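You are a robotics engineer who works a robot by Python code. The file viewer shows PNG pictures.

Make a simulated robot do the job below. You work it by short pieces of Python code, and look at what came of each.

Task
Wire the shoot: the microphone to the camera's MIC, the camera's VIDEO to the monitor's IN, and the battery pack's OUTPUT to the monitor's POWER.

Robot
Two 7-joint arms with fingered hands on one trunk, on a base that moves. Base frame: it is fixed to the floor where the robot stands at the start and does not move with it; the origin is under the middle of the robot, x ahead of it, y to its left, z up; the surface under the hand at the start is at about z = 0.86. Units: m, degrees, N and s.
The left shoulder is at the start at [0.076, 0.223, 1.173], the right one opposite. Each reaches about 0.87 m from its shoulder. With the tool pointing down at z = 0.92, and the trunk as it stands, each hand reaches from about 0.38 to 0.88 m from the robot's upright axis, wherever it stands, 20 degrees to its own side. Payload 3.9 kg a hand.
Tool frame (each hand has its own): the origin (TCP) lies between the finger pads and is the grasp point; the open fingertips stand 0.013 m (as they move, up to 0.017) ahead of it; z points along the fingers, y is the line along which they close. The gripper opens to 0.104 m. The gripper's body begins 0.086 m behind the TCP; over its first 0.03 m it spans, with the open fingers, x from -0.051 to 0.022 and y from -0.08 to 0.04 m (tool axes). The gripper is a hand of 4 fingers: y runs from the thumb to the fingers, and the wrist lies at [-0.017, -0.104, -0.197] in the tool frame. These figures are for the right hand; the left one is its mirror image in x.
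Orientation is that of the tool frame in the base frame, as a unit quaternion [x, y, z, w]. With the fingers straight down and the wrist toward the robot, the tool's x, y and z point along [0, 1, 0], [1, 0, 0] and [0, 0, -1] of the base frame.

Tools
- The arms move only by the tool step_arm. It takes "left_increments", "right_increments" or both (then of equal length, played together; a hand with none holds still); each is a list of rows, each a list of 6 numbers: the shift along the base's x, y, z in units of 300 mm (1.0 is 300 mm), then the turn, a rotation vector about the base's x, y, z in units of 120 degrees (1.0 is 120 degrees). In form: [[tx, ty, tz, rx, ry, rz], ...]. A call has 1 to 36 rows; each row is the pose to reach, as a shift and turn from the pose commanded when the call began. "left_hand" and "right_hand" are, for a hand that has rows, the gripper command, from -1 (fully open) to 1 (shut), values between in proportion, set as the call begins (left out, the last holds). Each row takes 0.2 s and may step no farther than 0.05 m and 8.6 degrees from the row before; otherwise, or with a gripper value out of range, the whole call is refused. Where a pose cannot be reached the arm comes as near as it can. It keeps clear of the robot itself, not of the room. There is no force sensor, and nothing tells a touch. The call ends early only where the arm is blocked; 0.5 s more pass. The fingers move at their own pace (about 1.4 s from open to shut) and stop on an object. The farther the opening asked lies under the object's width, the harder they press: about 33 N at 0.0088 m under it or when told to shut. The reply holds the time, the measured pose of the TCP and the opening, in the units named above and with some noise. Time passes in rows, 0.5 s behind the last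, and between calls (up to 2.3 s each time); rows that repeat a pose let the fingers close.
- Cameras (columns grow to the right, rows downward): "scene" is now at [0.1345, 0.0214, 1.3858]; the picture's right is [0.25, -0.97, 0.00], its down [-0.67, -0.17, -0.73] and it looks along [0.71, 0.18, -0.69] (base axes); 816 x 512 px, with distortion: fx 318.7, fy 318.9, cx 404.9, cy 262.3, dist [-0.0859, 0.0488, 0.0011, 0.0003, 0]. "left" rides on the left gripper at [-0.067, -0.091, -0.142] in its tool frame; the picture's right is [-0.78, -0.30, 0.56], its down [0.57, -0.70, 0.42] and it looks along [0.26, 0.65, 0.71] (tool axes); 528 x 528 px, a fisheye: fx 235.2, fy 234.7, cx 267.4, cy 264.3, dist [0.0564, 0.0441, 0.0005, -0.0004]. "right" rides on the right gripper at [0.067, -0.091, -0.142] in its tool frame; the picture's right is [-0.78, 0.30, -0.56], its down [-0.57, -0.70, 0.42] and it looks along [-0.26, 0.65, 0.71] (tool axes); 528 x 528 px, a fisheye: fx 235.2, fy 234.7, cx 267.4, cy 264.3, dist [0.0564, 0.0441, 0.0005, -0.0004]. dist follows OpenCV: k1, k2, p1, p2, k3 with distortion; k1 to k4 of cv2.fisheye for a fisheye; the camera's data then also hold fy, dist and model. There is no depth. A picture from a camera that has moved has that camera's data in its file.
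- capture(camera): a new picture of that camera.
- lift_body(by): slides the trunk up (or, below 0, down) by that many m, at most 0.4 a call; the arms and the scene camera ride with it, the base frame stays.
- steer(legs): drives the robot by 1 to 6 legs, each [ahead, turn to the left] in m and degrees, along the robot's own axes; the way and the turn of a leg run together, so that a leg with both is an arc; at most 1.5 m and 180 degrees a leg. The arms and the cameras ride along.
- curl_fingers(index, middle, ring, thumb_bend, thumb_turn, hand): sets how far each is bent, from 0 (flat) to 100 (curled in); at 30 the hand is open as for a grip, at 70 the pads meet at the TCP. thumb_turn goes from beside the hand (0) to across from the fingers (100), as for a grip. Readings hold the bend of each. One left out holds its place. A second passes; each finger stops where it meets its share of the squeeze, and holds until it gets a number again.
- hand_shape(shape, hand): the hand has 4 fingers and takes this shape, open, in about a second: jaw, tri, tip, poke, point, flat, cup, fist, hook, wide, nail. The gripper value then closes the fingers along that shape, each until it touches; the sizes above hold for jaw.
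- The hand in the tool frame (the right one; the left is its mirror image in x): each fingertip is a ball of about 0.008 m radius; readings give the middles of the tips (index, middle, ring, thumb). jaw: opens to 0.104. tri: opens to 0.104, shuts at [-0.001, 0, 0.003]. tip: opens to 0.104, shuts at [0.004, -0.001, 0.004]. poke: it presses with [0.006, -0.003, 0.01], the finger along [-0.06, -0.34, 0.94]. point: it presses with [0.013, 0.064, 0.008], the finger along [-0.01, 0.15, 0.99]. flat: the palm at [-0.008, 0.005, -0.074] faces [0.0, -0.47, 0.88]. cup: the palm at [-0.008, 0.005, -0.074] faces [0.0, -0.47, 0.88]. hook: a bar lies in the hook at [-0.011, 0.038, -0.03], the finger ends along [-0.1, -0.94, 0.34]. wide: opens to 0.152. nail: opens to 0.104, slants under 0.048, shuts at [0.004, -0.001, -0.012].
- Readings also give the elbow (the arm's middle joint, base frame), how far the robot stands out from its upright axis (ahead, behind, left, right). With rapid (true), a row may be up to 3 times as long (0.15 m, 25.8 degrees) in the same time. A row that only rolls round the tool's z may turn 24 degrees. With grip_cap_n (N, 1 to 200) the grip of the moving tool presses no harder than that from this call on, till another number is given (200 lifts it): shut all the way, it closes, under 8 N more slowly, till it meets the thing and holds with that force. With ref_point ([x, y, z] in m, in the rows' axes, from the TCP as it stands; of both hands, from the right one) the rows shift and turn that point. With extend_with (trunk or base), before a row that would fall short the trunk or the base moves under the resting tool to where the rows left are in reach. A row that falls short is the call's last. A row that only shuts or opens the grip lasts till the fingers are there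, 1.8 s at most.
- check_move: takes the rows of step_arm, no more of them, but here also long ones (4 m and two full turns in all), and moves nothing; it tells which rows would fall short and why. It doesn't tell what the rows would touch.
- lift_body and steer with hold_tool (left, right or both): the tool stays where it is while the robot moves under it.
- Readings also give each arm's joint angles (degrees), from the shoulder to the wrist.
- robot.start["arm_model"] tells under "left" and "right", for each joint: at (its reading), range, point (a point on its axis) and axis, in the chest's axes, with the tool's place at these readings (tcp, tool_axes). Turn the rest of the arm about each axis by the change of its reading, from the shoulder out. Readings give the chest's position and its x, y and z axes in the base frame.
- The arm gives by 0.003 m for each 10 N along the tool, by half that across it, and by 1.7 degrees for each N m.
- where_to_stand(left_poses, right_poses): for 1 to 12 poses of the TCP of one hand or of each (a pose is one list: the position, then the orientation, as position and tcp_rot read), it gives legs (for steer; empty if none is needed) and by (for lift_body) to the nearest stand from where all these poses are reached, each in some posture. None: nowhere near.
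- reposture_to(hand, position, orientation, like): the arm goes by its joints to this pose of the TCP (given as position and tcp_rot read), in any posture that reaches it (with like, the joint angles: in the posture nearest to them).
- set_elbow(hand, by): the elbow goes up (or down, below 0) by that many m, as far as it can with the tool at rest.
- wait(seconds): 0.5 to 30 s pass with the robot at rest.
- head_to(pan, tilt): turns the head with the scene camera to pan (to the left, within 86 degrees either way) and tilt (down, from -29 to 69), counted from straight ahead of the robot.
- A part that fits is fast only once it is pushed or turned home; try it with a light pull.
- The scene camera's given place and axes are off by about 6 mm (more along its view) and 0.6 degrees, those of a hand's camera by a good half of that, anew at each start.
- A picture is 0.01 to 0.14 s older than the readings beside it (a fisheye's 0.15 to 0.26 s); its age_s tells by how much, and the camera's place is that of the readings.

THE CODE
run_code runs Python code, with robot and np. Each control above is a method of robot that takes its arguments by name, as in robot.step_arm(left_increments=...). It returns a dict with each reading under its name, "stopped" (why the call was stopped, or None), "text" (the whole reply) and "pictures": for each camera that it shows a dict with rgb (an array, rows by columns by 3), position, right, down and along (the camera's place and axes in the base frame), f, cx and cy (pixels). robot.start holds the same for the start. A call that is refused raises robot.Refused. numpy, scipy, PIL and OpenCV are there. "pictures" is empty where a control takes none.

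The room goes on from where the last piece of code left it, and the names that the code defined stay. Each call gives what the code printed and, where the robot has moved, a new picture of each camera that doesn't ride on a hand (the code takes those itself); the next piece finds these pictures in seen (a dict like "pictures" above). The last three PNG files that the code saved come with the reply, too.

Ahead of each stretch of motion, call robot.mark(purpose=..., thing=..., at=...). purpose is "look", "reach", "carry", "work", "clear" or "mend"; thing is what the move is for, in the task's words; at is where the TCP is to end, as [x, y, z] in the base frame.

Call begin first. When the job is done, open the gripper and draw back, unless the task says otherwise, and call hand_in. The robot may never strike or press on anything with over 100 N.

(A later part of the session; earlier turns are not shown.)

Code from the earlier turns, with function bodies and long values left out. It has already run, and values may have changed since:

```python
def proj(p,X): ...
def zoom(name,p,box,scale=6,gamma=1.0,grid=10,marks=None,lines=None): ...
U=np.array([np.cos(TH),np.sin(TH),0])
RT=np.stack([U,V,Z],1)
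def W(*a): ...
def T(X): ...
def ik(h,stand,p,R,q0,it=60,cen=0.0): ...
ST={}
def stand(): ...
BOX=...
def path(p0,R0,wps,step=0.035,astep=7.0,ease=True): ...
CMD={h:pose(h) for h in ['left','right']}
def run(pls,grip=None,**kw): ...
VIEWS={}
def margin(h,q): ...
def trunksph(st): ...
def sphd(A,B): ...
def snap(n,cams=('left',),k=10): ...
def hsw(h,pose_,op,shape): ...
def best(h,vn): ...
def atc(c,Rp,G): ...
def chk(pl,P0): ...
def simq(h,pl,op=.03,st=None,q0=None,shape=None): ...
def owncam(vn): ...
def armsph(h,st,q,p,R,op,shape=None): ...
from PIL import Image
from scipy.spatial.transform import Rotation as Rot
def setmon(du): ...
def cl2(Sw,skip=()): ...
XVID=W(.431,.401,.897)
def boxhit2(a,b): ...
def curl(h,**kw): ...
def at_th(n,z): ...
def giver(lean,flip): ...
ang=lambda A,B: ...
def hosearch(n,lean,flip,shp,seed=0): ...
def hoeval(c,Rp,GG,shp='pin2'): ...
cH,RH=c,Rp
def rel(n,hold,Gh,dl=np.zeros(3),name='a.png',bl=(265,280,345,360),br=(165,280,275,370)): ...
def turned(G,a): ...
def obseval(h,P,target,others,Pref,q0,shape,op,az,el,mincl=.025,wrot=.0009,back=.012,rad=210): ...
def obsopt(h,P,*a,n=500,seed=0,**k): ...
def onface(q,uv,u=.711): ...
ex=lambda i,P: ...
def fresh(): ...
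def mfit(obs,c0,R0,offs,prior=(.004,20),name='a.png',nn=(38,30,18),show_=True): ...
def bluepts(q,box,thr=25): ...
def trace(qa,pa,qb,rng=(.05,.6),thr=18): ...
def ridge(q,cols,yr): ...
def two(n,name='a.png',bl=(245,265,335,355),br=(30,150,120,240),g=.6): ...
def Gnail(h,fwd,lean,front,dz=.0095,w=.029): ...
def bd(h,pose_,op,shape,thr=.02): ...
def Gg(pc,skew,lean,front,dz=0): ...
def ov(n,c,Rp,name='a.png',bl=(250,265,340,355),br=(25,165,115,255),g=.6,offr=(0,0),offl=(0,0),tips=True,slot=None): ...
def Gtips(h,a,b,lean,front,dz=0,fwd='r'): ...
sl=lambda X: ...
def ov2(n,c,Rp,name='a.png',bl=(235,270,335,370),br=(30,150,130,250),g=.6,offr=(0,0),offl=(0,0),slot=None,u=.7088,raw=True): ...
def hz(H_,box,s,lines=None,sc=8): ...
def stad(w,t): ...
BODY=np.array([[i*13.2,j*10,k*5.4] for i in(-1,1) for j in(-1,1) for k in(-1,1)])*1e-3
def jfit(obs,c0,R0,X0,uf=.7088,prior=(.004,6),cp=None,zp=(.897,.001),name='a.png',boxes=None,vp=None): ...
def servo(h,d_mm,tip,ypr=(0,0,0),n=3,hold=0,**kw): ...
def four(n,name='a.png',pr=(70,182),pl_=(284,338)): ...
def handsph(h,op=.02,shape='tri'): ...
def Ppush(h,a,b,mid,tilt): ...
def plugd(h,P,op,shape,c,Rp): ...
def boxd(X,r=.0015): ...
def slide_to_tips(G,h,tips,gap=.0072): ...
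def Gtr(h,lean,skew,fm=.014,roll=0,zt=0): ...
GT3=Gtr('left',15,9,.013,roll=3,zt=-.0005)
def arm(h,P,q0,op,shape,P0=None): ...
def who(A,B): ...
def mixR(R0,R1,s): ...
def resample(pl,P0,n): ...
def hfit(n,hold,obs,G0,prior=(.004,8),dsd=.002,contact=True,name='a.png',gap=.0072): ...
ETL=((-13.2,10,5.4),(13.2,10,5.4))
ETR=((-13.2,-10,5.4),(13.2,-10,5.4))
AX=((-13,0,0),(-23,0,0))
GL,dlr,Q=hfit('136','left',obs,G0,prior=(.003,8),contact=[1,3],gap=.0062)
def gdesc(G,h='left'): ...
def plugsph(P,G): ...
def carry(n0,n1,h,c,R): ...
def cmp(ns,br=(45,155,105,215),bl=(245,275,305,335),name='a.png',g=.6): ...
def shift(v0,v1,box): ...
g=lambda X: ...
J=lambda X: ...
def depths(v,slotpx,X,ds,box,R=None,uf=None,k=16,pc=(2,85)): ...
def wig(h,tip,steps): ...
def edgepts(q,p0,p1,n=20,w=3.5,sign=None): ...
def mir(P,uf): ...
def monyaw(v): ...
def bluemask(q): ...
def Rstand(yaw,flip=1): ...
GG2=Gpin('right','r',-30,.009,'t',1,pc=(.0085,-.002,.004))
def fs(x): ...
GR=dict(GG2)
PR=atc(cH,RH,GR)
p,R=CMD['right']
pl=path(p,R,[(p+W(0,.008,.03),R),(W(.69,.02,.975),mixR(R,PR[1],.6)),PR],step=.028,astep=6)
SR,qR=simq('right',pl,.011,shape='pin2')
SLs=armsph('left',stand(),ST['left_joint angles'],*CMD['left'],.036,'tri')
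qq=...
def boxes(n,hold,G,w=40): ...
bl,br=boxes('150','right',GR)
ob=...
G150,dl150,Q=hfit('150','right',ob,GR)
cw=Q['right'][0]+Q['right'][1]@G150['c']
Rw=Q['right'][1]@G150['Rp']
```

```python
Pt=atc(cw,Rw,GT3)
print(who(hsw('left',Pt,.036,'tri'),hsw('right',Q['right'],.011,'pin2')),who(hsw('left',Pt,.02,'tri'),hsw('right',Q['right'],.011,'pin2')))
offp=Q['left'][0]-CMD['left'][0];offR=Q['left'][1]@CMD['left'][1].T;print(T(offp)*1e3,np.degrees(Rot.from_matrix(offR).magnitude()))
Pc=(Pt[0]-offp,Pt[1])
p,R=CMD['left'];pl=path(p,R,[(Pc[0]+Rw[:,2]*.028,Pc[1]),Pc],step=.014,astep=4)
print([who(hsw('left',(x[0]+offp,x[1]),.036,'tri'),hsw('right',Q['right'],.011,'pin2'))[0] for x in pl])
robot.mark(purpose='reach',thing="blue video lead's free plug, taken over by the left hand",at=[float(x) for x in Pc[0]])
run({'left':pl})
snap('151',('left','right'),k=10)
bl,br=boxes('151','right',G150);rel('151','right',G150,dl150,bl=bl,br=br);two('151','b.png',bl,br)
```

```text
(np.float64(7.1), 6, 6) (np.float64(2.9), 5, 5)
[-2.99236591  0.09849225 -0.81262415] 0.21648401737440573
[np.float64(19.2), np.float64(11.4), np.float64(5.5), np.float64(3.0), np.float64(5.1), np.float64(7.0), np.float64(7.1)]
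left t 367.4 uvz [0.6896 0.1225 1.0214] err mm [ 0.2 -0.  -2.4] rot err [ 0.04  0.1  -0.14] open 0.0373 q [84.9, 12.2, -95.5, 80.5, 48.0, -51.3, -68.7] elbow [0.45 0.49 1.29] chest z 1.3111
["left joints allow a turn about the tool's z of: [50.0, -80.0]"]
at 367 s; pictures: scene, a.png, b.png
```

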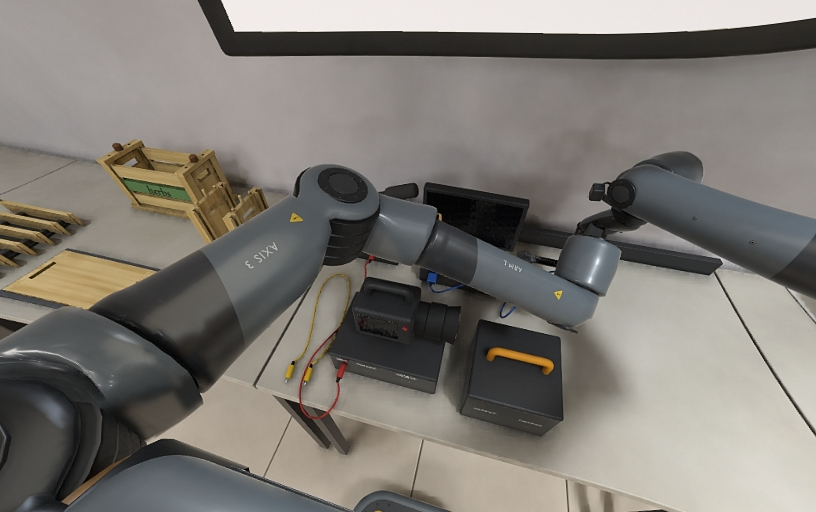

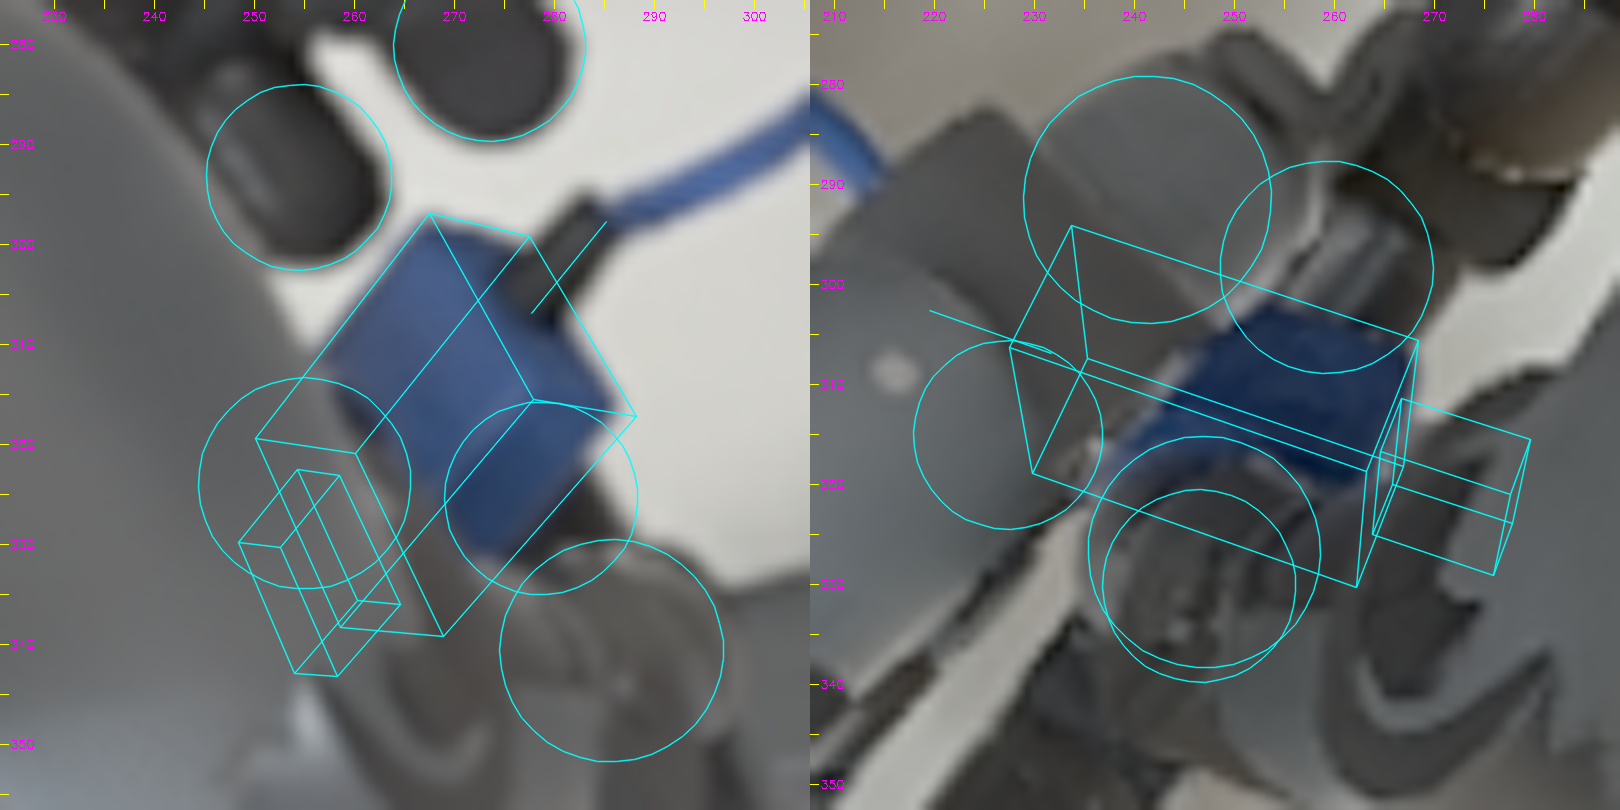

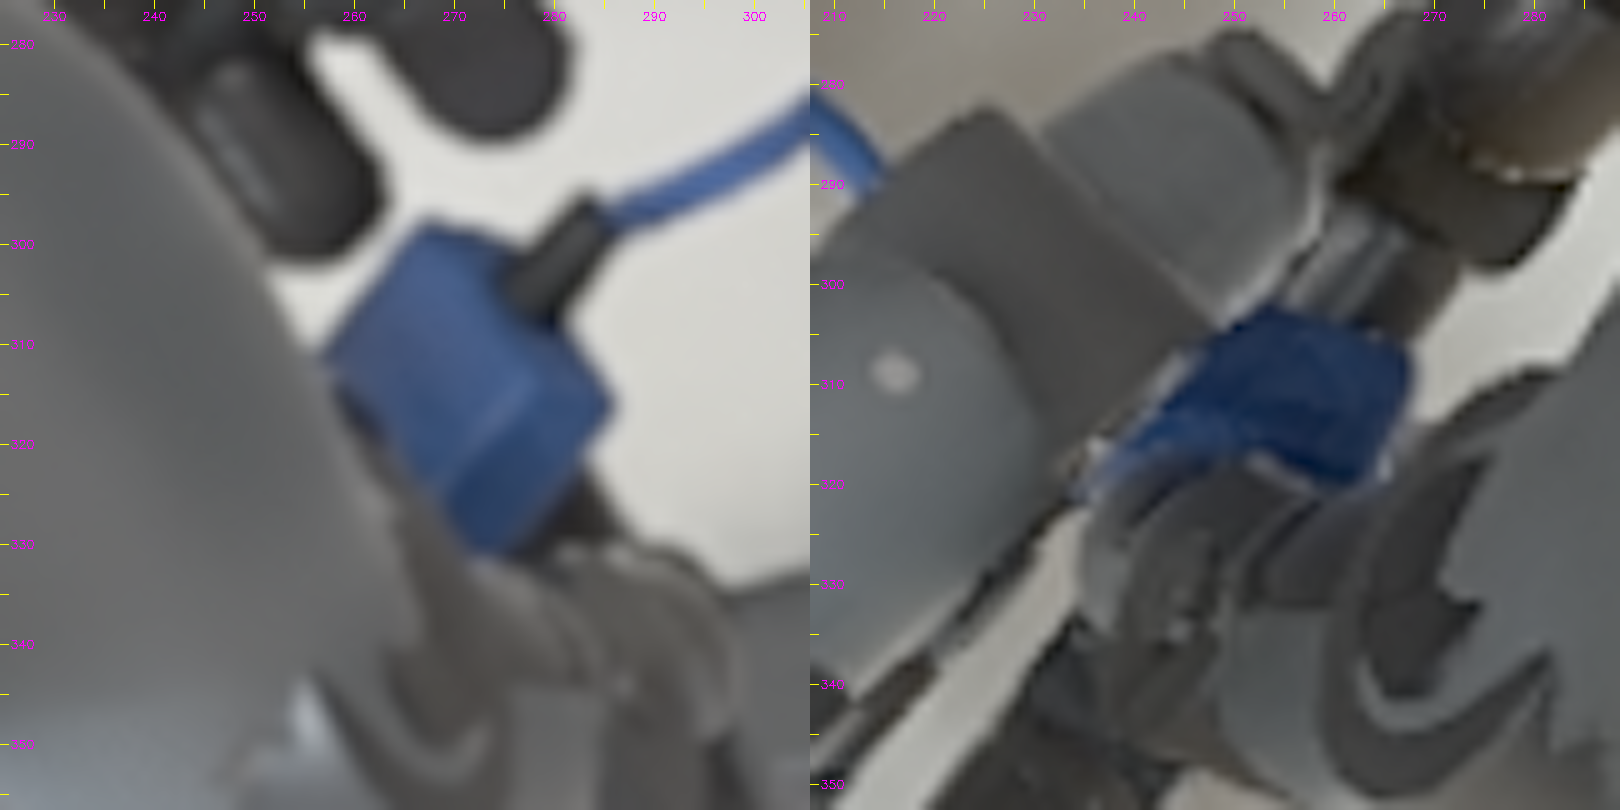

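```python
ob={'left':[('h',BODY,[(258.5,308),(264.5,299.5),(271,298),(281.8,307.5),(285.3,314),(284,319.5),(277,328.5)],.4),('p',(-23.2,0,0),(285,296.7),.7),('l',AX,[(277.5,305.5)],.6),('l',ETL,[(276.5,315.5),(268.5,325.5)],.6)],
'right':[('h',BODY,[(256,302),(265,304.8),(267.5,311)],.4)]}
G151,dl151,Q=hfit('151','right',ob,G150,prior=(.0007,1.5),dsd=.003)
for n in['131','132','133','134','135','136']:
    S_=VIEWS[n+'l']['ST'];print(n,S_['time_s'],S_['left_opening'],S_['left_fingertips'],S_['right_opening'])
Image.fromarray(np.vstack([np.hstack([zoom(None,VIEWS[n+h],bx,5,.6,grid=5) for n in['132','133','134','151']]) for h,bx in(('l',(230,270,310,350)),('r',(210,270,290,350)))])).save('b.png')
print('GT3 tips',((np.array(ST['left_fingertips'])-GT3['c'])@GT3['Rp']*1e3).round(1))
```

```text
c [10.1 -2.2  8.8] moved [-0.1 -0.5 -0.1] turned [ 0.5 -0.1  0.7] other hand [-3.7  1.3  0.7] sd [0.4 0.3 0.5 1.2 1.1 1.2 0.9 1.5 1.4] 
res [ 0.8 -0.3 -0.9  0.1 -0.7  0.3 -0.6 -1.5 -0.2 -1.2  0.8 -0.1 -0.2 -0.5
 -0.5 -0.1 -0.1]
right tips [[3.9, 2.7, -13.1], [29.3, 6.9, -110.3], [4.3, 4.6, 12.4]]
left tips [[-21.9, -23.6, -2.6], [-2.3, -26.7, 3.2], [-5.0, 27.2, -0.0]]
131 329.5 0.0196 [[-0.0079, 0.0169, 0.0063], [0.0106, -0.0069, -0.0557], [0.0303, -0.0094, -0.0606], [-0.018, -0.0165, 0.0026]] 0.01
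132 332.2 0.0193 [[-0.0079, 0.0169, 0.0063], [0.0106, -0.0069, -0.0557], [0.0303, -0.0094, -0.0606], [-0.018, -0.0165, 0.0026]] 0.0106
133 335.8 0.0365 [[-0.0083, 0.0262, 0.0042], [0.0112, 0.0257, 0.0036], [0.0296, -0.0079, -0.0536], [-0.0005, -0.0278, 0.0034]] 0.0102
134 337.5 0.0365 [[-0.0083, 0.0262, 0.0042], [0.0112, 0.0257, 0.0036], [0.0296, -0.0079, -0.0536], [-0.0005, -0.0278, 0.0034]] 0.0102
135 339.7 0.0179 [[-0.0078, 0.0174, 0.0047], [0.0113, 0.0153, 0.004], [0.0304, -0.0077, -0.0583], [-0.0007, -0.0173, 0.0022]] 0.0102
136 341.7 0.0131 [[-0.0077, 0.0143, 0.0042], [0.0113, 0.0153, 0.004], [0.0302, -0.0045, -0.0643], [-0.001, -0.0139, 0.0022]] 0.0318
GT3 tips [[-20.2 -24.3  -3.6]
 [ -0.6 -27.2   2.3]
 [  6.6   6.3  61.9]
 [ -4.   26.7  -0.3]]
at 367 s; pictures: a.png, b.png
```

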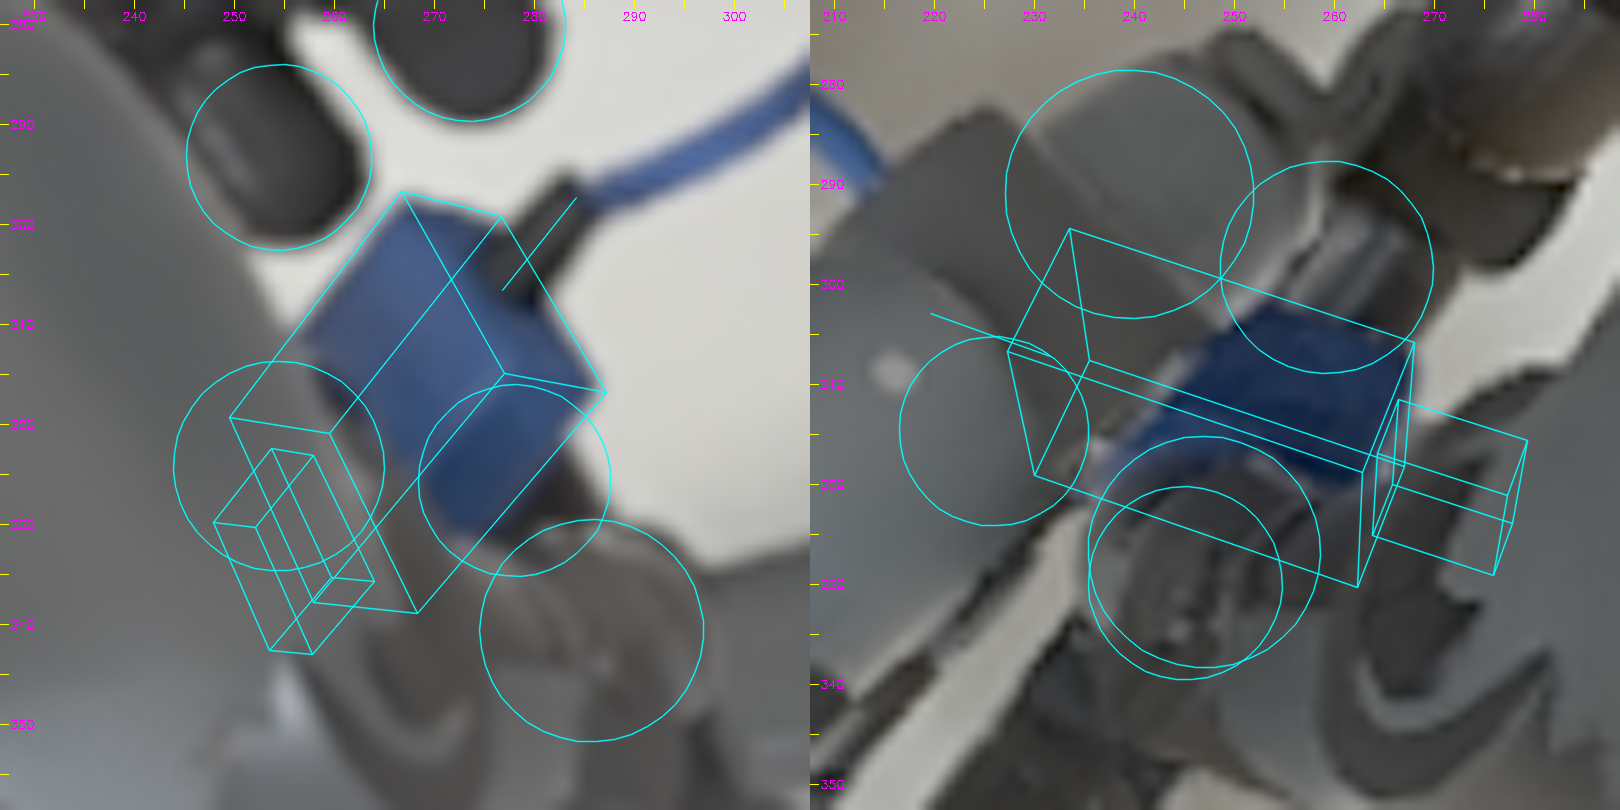

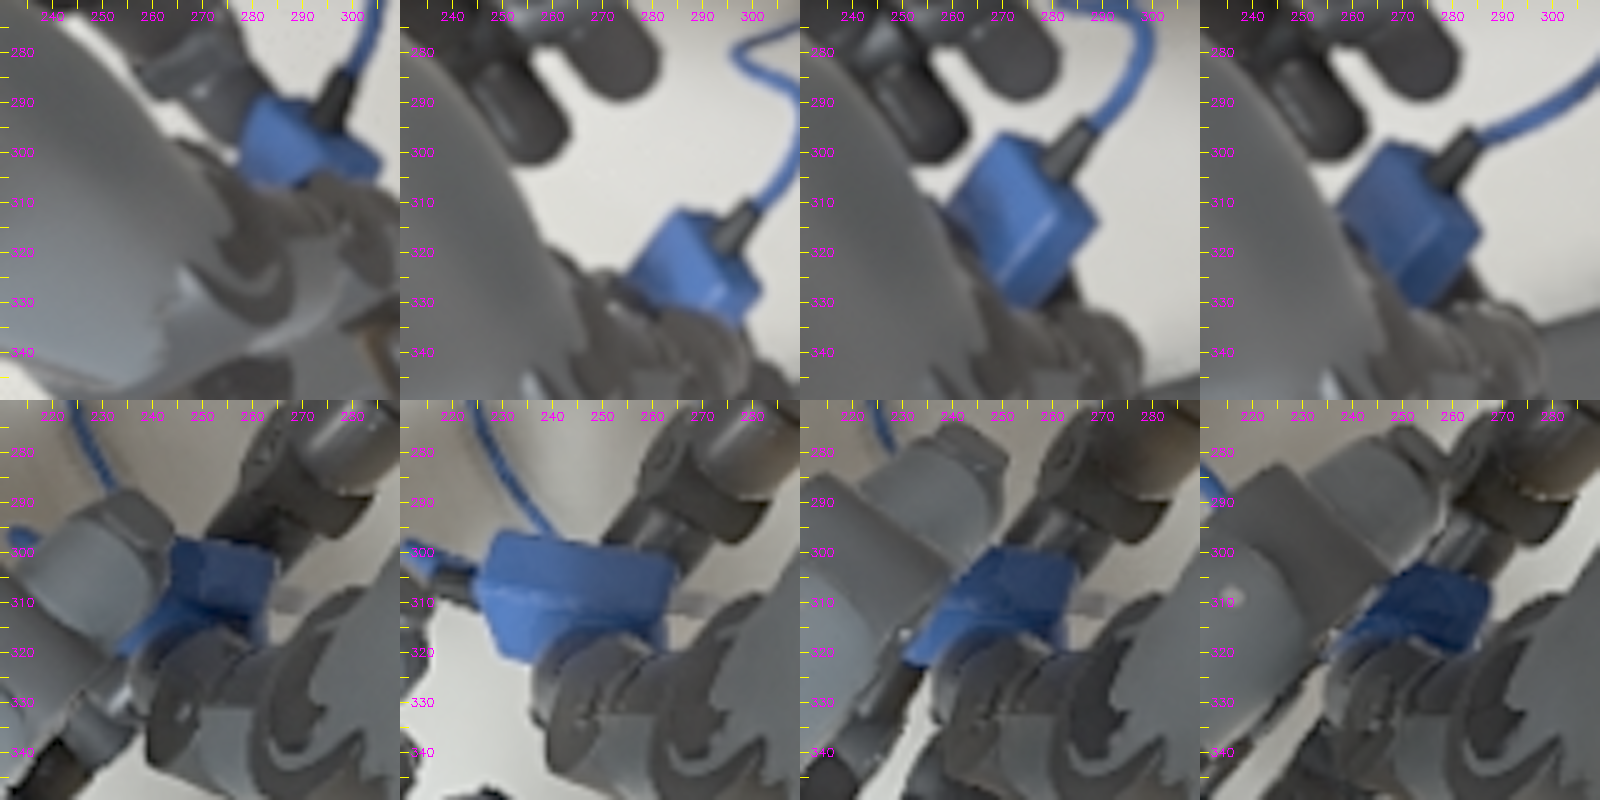

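```python
Rw=Q['right'][1]@G151['Rp']
p,R=CMD['left'];P1=(p+Rw@np.array([.0018,-.0004,-.001]),R)
run({'left':[P1]*6},{'left':1},grip_cap_n=7)
snap('152',('left','right'),k=8)
print(ST['left_fingertips'],ST['right_fingertips'])
Image.fromarray(np.vstack([np.hstack([zoom(None,VIEWS[n+h],bx,6,.6,grid=5) for n in['135','151','152']]) for h,bx in(('l',(230,270,310,350)),('r',(210,270,290,350)))])).save('b.png')
```

```text
left t 369.1 uvz [0.6915 0.1215 1.0225] err mm [ 0.9  0.6 -1.2] rot err [ 0.04  0.1  -0.14] open 0.0172 q [85.0, 12.0, -95.4, 79.9, 48.4, -51.2, -69.0] elbow [0.44 0.49 1.29] chest z 1.3111
["left joints allow a turn about the tool's z of: [50.0, -80.0]"]
[[-0.0074, 0.0157, 0.0038], [0.0107, 0.0144, 0.0041], [0.0296, -0.0071, -0.0581], [0.0, -0.0181, 0.003]] [[0.0082, 0.0106, 0.0037], [-0.0111, 0.1065, -0.0195], [-0.0307, -0.0091, -0.0606], [0.0096, -0.0152, 0.0031]]
at 369 s; pictures: scene, b.png
```

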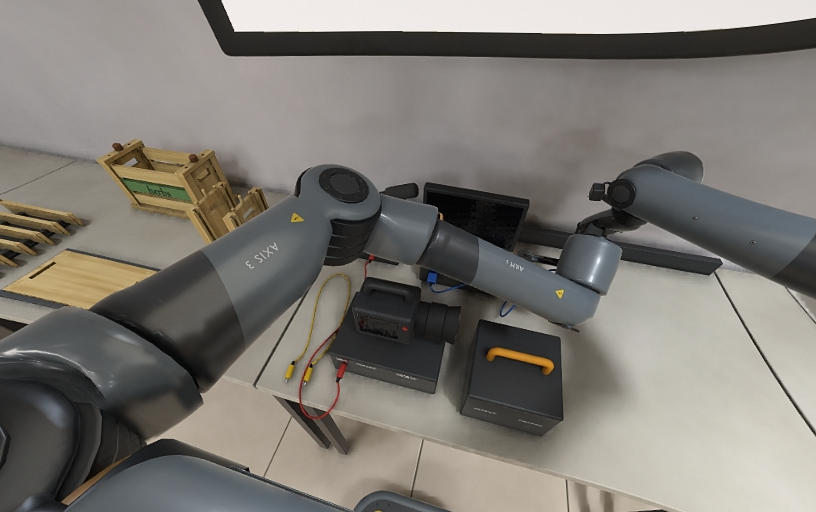

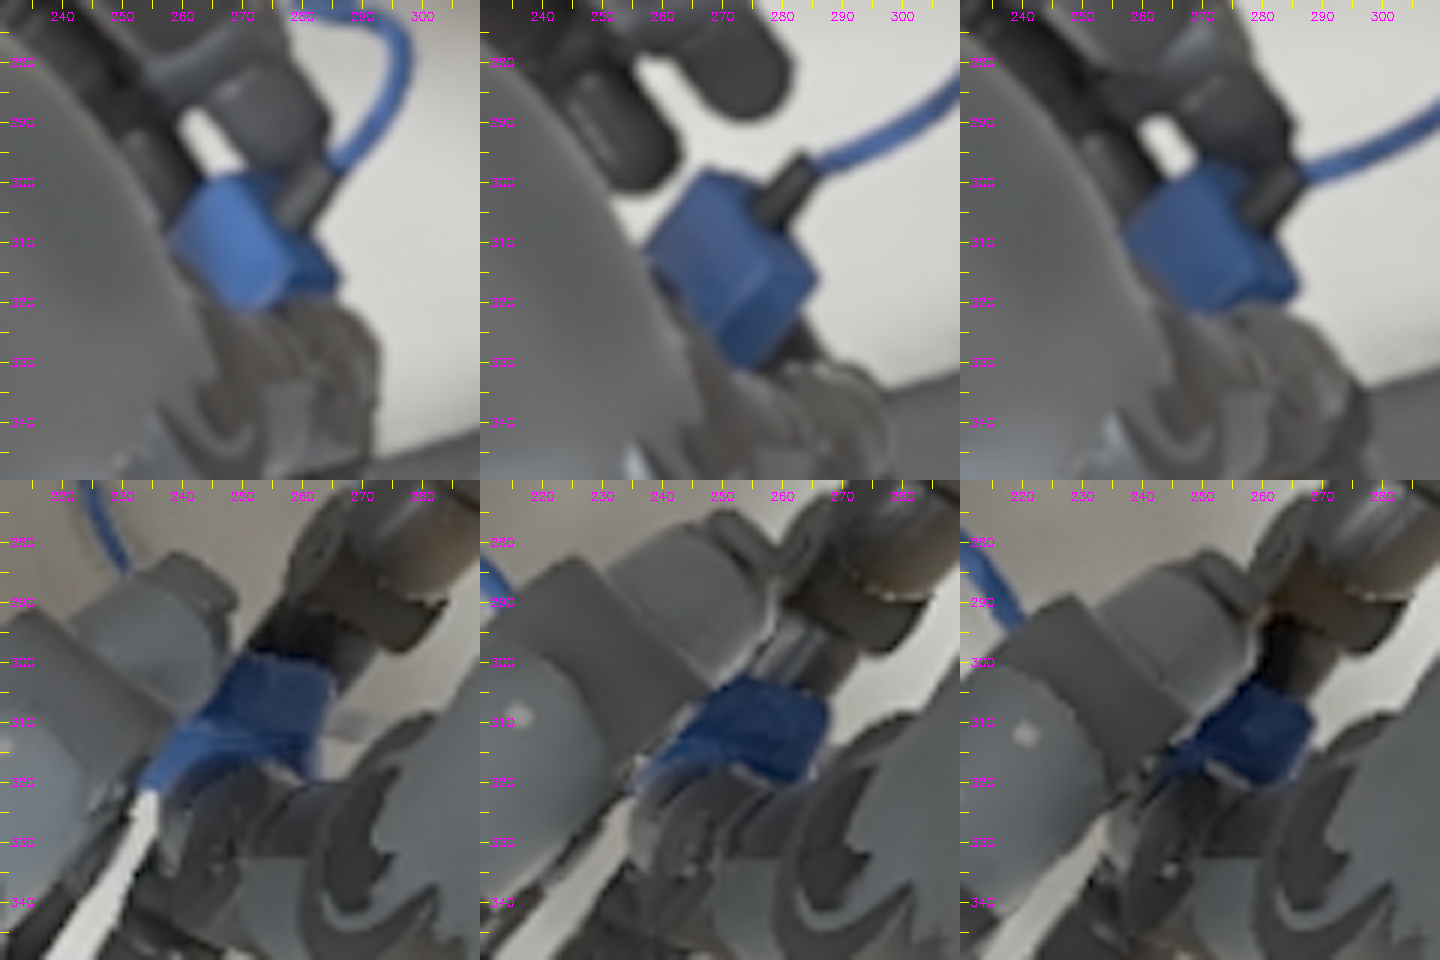

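```python
run({'left':[CMD['left']]},{'left':1},grip_cap_n=24)
curl('right',index=56,thumb_bend=59)
snap('153',('left','right'),k=10)
print(ST['left_fingertips'],ST['left_opening'])
Image.fromarray(np.vstack([np.hstack([zoom(None,VIEWS[n+h],bx,6,.6,grid=5) for n in['136','152','153']]) for h,bx in(('l',(230,270,310,350)),('r',(210,270,290,350)))])).save('b.png')
```

```text
left t 369.8 uvz [0.6913 0.1214 1.0224] err mm [ 0.7  0.5 -1.3] rot err [ 0.04  0.1  -0.14] open 0.0124 q [85.0, 12.0, -95.4, 79.9, 48.4, -51.2, -69.0] elbow [0.44 0.49 1.29] chest z 1.3111
["left joints allow a turn about the tool's z of: [50.0, -80.0]"]
t 371.0 fingers [58.0, 0.0, 100.0, 52.0, 94.0] [[0.0084, 0.0234, 0.0037], [-0.0111, 0.1065, -0.0195], [-0.0307, -0.0091, -0.0606], [0.0095, -0.0221, 0.0031]] 0.0313 []
[[-0.0079, 0.0152, 0.0037], [0.0114, 0.0132, 0.0045], [0.0296, -0.0046, -0.0644], [0.0, -0.0173, 0.0029]] 0.0123
at 371 s; pictures: scene, b.png
```

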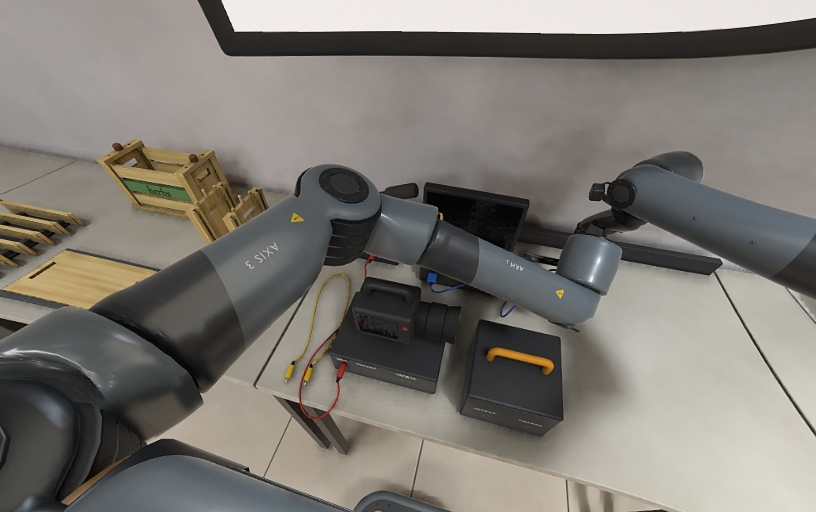

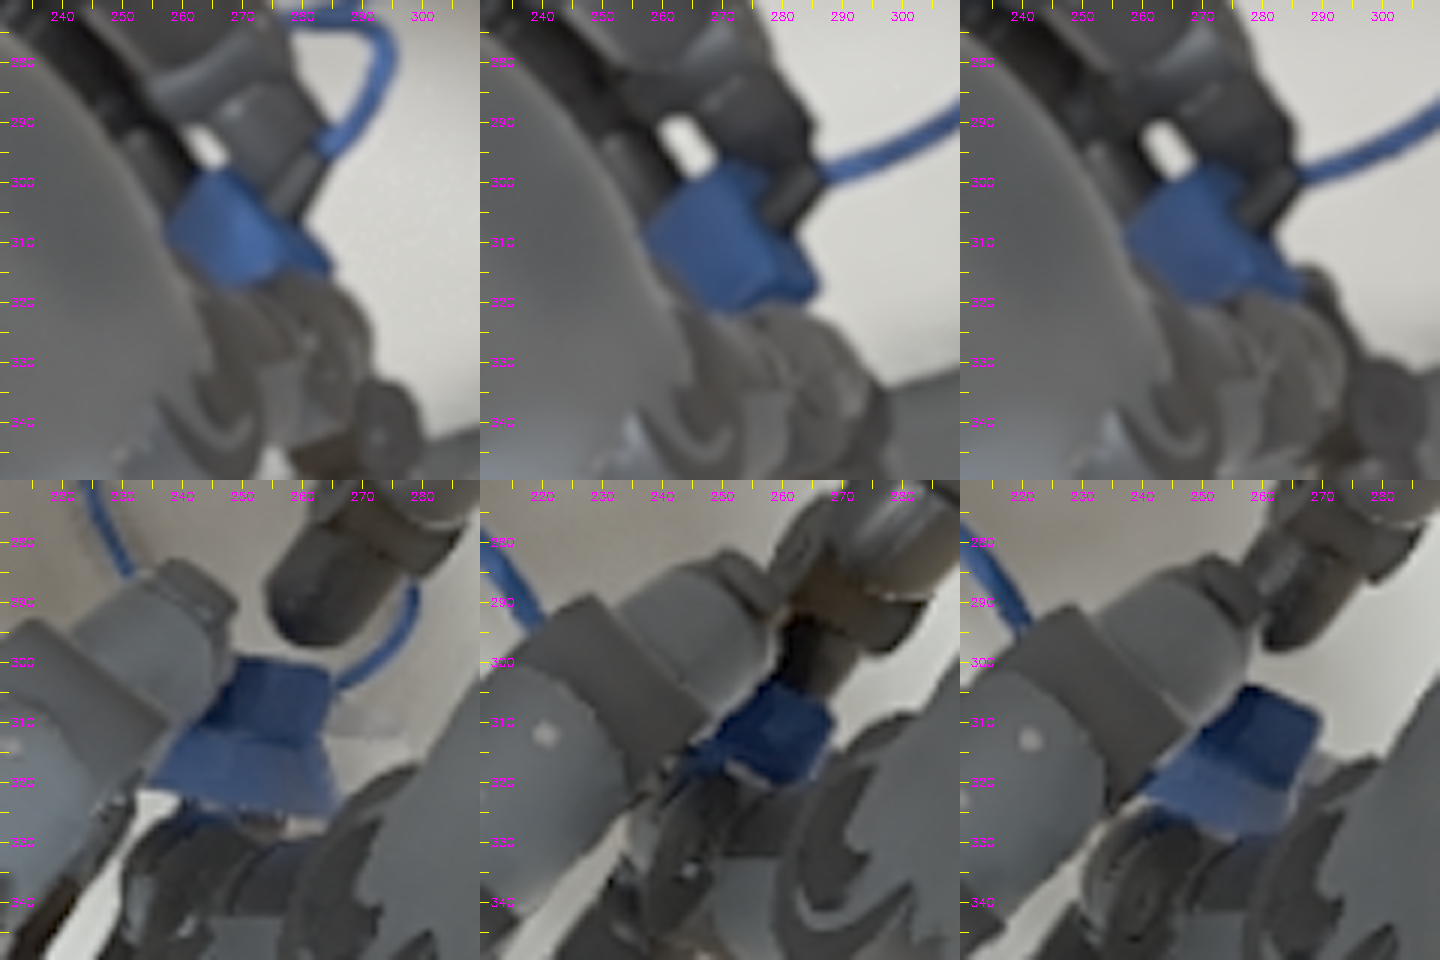

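```python
bl,br=boxes('153','left',GL);two('153','b.png',(245,280,305,340),(225,285,285,345))
ob={'left':[('h',BODY,[(259,307),(266,299.5),(273,297.5),(283.3,311),(285.7,316.5)],.5),('p',(-23.2,0,0),(286,298),.7),('l',AX,[(279,306.5)],.6)],
'right':[('h',BODY,[(260,304),(267,307.5),(269.3,312),(265.3,324.5),(258,329.5),(247,326)],.4),('l',((-13.2,10,5.4),(13.2,10,5.4)),[(251,315.5),(261,320.5)],.6)]}
G153,dl153,Q=hfit('153','left',ob,GL,contact=[1,3]);gdesc(G153);gdesc(GL)
```

```text
c [ 7.9 -2.4  3.1] moved [-0.9  2.   0.7] turned [ 0.1 -1.2 -6.6] other hand [ 3.2 -0.5  0.2] sd [0.5 0.6 1.  1.3 2.2 1.5 0.7 0.9 1.8] 
res [-2.1 -2.8 -0.6 -0.8  1.2 -0.5 -1.2  0.   1.   0.5  0.7 -0.8  0.1 -0.2
 -1.1  1.7 -0.8  0.4]
left tips [[-17.0, -16.1, -3.1], [2.1, -15.9, 0.2], [-6.1, 15.5, -2.3]]
right tips [[0.6, 0.4, -26.8], [21.9, 4.7, -112.5], [3.6, 5.1, 18.4]]
lean 12.0 skew 6.1 roll -4.2 [ 7.9 -2.4  3.1]
lean 12.6 skew 12.9 roll -5.5 [ 8.8 -0.5  4.1]
at 371 s; pictures: b.png, a.png
```

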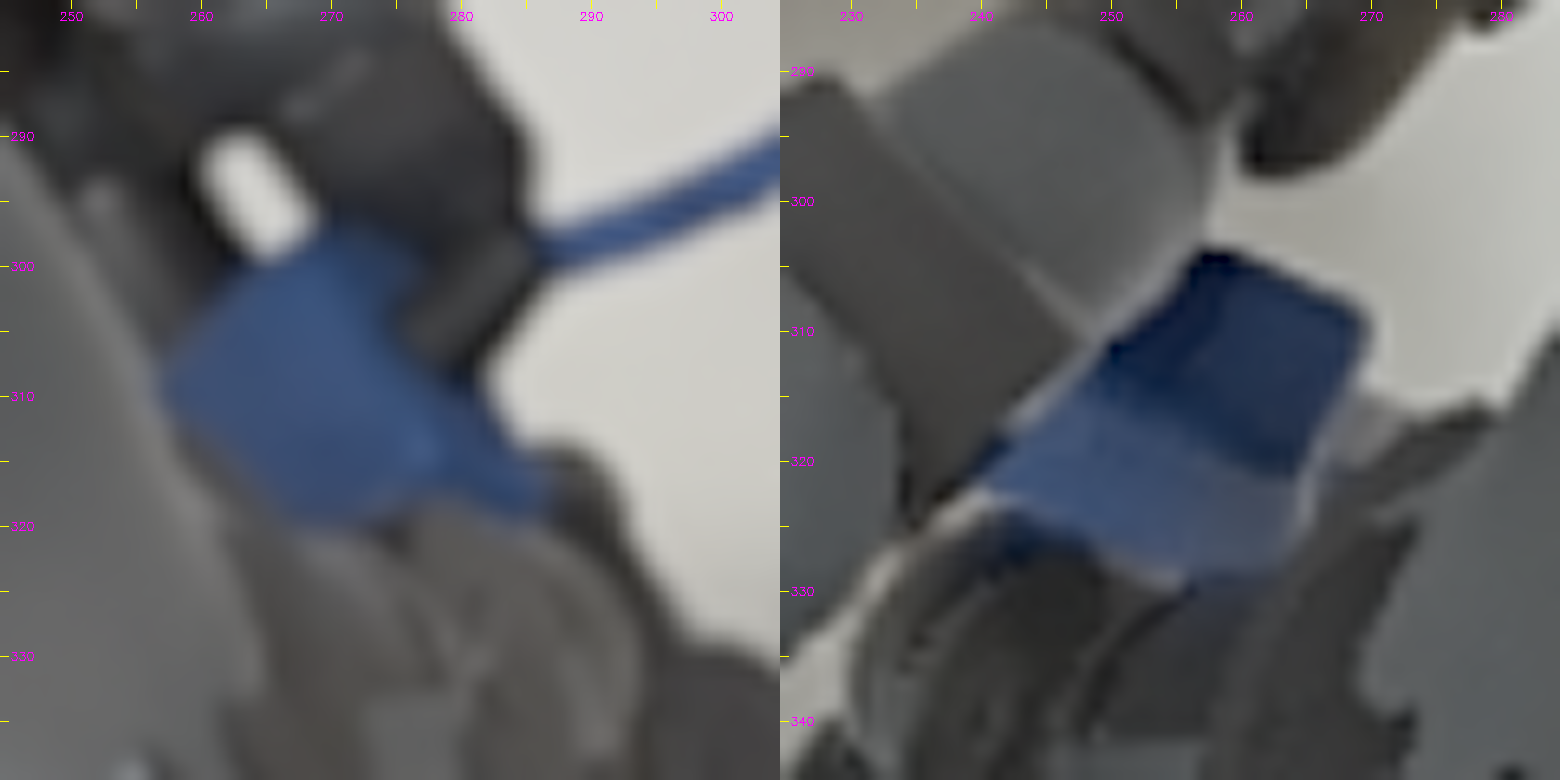

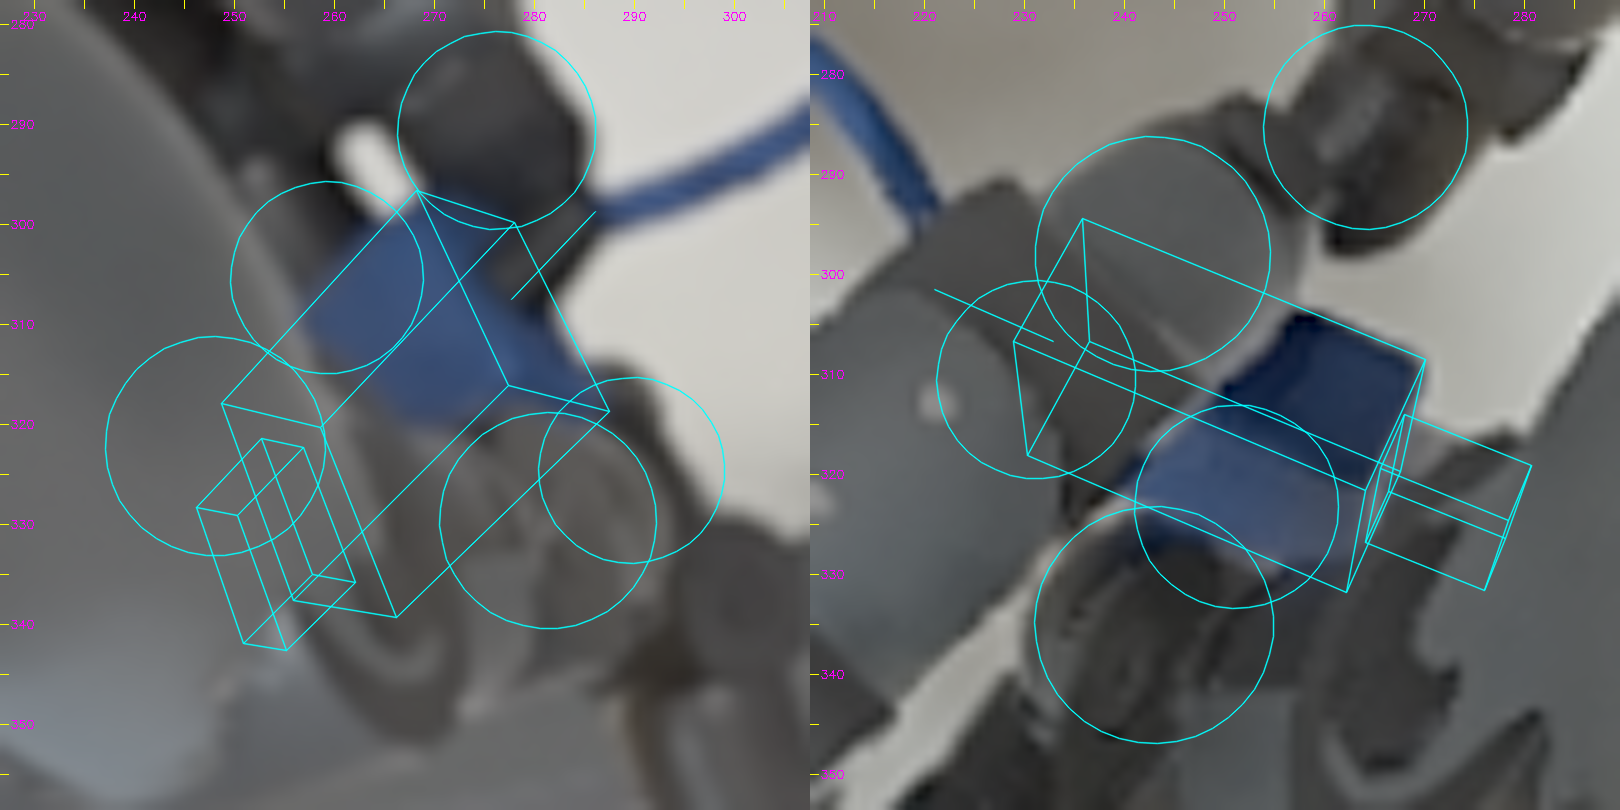

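```python
GL2=G153
print(T(XVID),BOX)
XV=W(.431,.401,.8975)
PH=atc(XV-U*.0132,RT,GL2);print('home TCP',T(PH[0]),bd('left',PH,.018,'tri'))
PH0=atc(W(.7088,.405,.8975)-U*.0132,RT,GL);setmon(.093);print('IN before',bd('left',PH0,.018,'tri'));setmon(.095)
print(handsph('left',.018,'tri').round(3).tolist())
s0=stand();print(s0,ST['robot x, y, heading'],{k:ST[k] for k in ST if 'stands' in k})
def stb(du,dv=0,dh=0,z=None):
    d=W(du,dv,0);return (s0[0]+d[0],s0[1]+d[1],s0[2]+dh,z or s0[3])
for du in(-.08,-.12,-.16,-.2,-.25):
    s_=stb(du);q=np.array([56,43,-65,74,111,-55,-87.])
    q,e,pts=ik('left',s_,*PH,q,100);As=armsph('left',s_,q,*PH,.018,'tri')
    print(du,q.round(),round(e,4),round(margin('left',q)),'elbow',T(pts[3]).round(2),{k:(round(v[0]*1e3),v[1]) for k,v in cl2(As).items() if v[0]<.04},'trunk',round(sphd(As[:-4],trunksph(s_)),3))
```

```text
[0.431 0.401 0.897] {'cam': [0.431, 0.585, 0.343, 0.559, 0.861, 0.933], 'cambody': [0.464, 0.548, 0.403, 0.507, 0.948, 1.047], 'camhandle': [0.496, 0.514, 0.413, 0.497, 1.04, 1.078], 'lens': [0.466, 0.546, 0.315, 0.41, 0.957, 1.036], 'bat': [0.405, 0.56, 0.128, 0.284, 0.861, 0.968], 'bathandle': [0.474, 0.491, 0.155, 0.26, 0.967, 1.004], 'mon': [0.711, 0.865, 0.237, 0.44, 0.861, 0.933], 'screen': [0.7775, 0.7985, 0.226, 0.449, 0.955, 1.1], 'mic': [0.744, 0.868, 0.51, 0.633, 0.861, 0.933], 'mictop': [0.77, 0.87, 0.49, 0.62, 1.0, 1.08], 'table': [0.348, 0.96, -1.2, 1.5, 0.831, 0.861], 'rail': [0.922, 0.96, -0.36, 0.68, 0.87, 0.92], 'wall': [0.96, 1.1, -1.5, 1.5, 0, 2], 'crate': [0.62, 0.8, 0.865, 1.05, 0.87, 1.03]}
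home TCP [0.40925365 0.39954478 0.89893374] {'cam': (3.3, 15)}
IN before {'mon': (5.3, 15)}
[[-0.008, 0.017, 0.003, 0.008], [-0.009, 0.026, -0.014, 0.01], [-0.01, 0.035, -0.034, 0.012], [-0.012, 0.03, -0.052, 0.011], [-0.012, 0.028, -0.076, 0.014], [-0.001, -0.017, 0.002, 0.009], [-0.001, -0.026, -0.018, 0.011], [-0.0, -0.033, -0.045, 0.015], [-0.0, -0.034, -0.07, 0.017], [-0.0, -0.035, -0.09, 0.018], [0.011, 0.017, 0.004, 0.008], [0.011, 0.026, -0.014, 0.01], [0.011, 0.035, -0.034, 0.012], [0.011, 0.03, -0.052, 0.011], [0.011, 0.028, -0.076, 0.014], [0.033, 0.025, -0.04, 0.01], [0.032, 0.0, -0.044, 0.01], [0.03, -0.004, -0.063, 0.009], [0.034, 0.025, -0.058, 0.01], [0.034, 0.024, -0.078, 0.013], [-0.002, -0.005, -0.087, 0.021], [0.03, -0.005, -0.087, 0.021], [-0.0, -0.03, -0.105, 0.023], [0.028, -0.03, -0.105, 0.026], [0.015, -0.055, -0.125, 0.034], [0.017, -0.072, -0.153, 0.036], [0.017, -0.104, -0.197, 0.038], [-0.07, -0.097, -0.149, 0.022], [-0.04, -0.085, -0.148, 0.012]]
(0.1464, 0.2919, np.float64(-14.779725204087686), 1.3111) [0.146, 0.2936, -15.1] {'stands out': [0.743, 0.241, 0.289, 0.471]}
-0.08 [ 44.  69. -80. 126.  70. -27. -37.] 0.0 18 elbow [0.22 0.78 1.24] {'cam': (3, 15), 'cambody': (20, 23), 'table': (26, 5), 'lens': (24, 21)} trunk 0.202
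-0.12 [ 48.  66. -79. 118.  81. -29. -45.] 0.0 26 elbow [0.2  0.77 1.24] {'cam': (3, 15), 'cambody': (20, 23), 'table': (26, 5), 'lens': (24, 21)} trunk 0.242
-0.16 [ 51.  61. -77. 110.  90. -32. -53.] 0.0001 34 elbow [0.18 0.75 1.24] {'cam': (3, 15), 'cambody': (20, 23), 'table': (26, 5), 'lens': (24, 21)} trunk 0.265
-0.2 [ 52.  56. -74. 101.  97. -36. -60.] 0.0001 43 elbow [0.16 0.73 1.23] {'cam': (3, 15), 'cambody': (20, 23), 'table': (26, 5), 'lens': (24, 21)} trunk 0.274
-0.25 [ 54.  49. -70.  87. 103. -42. -68.] 0.0 57 elbow [0.13 0.7  1.22] {'cam': (3, 15), 'cambody': (20, 23), 'table': (26, 5), 'lens': (24, 21)} trunk 0.281
at 371 s; pictures: none, as the robot has not moved
```

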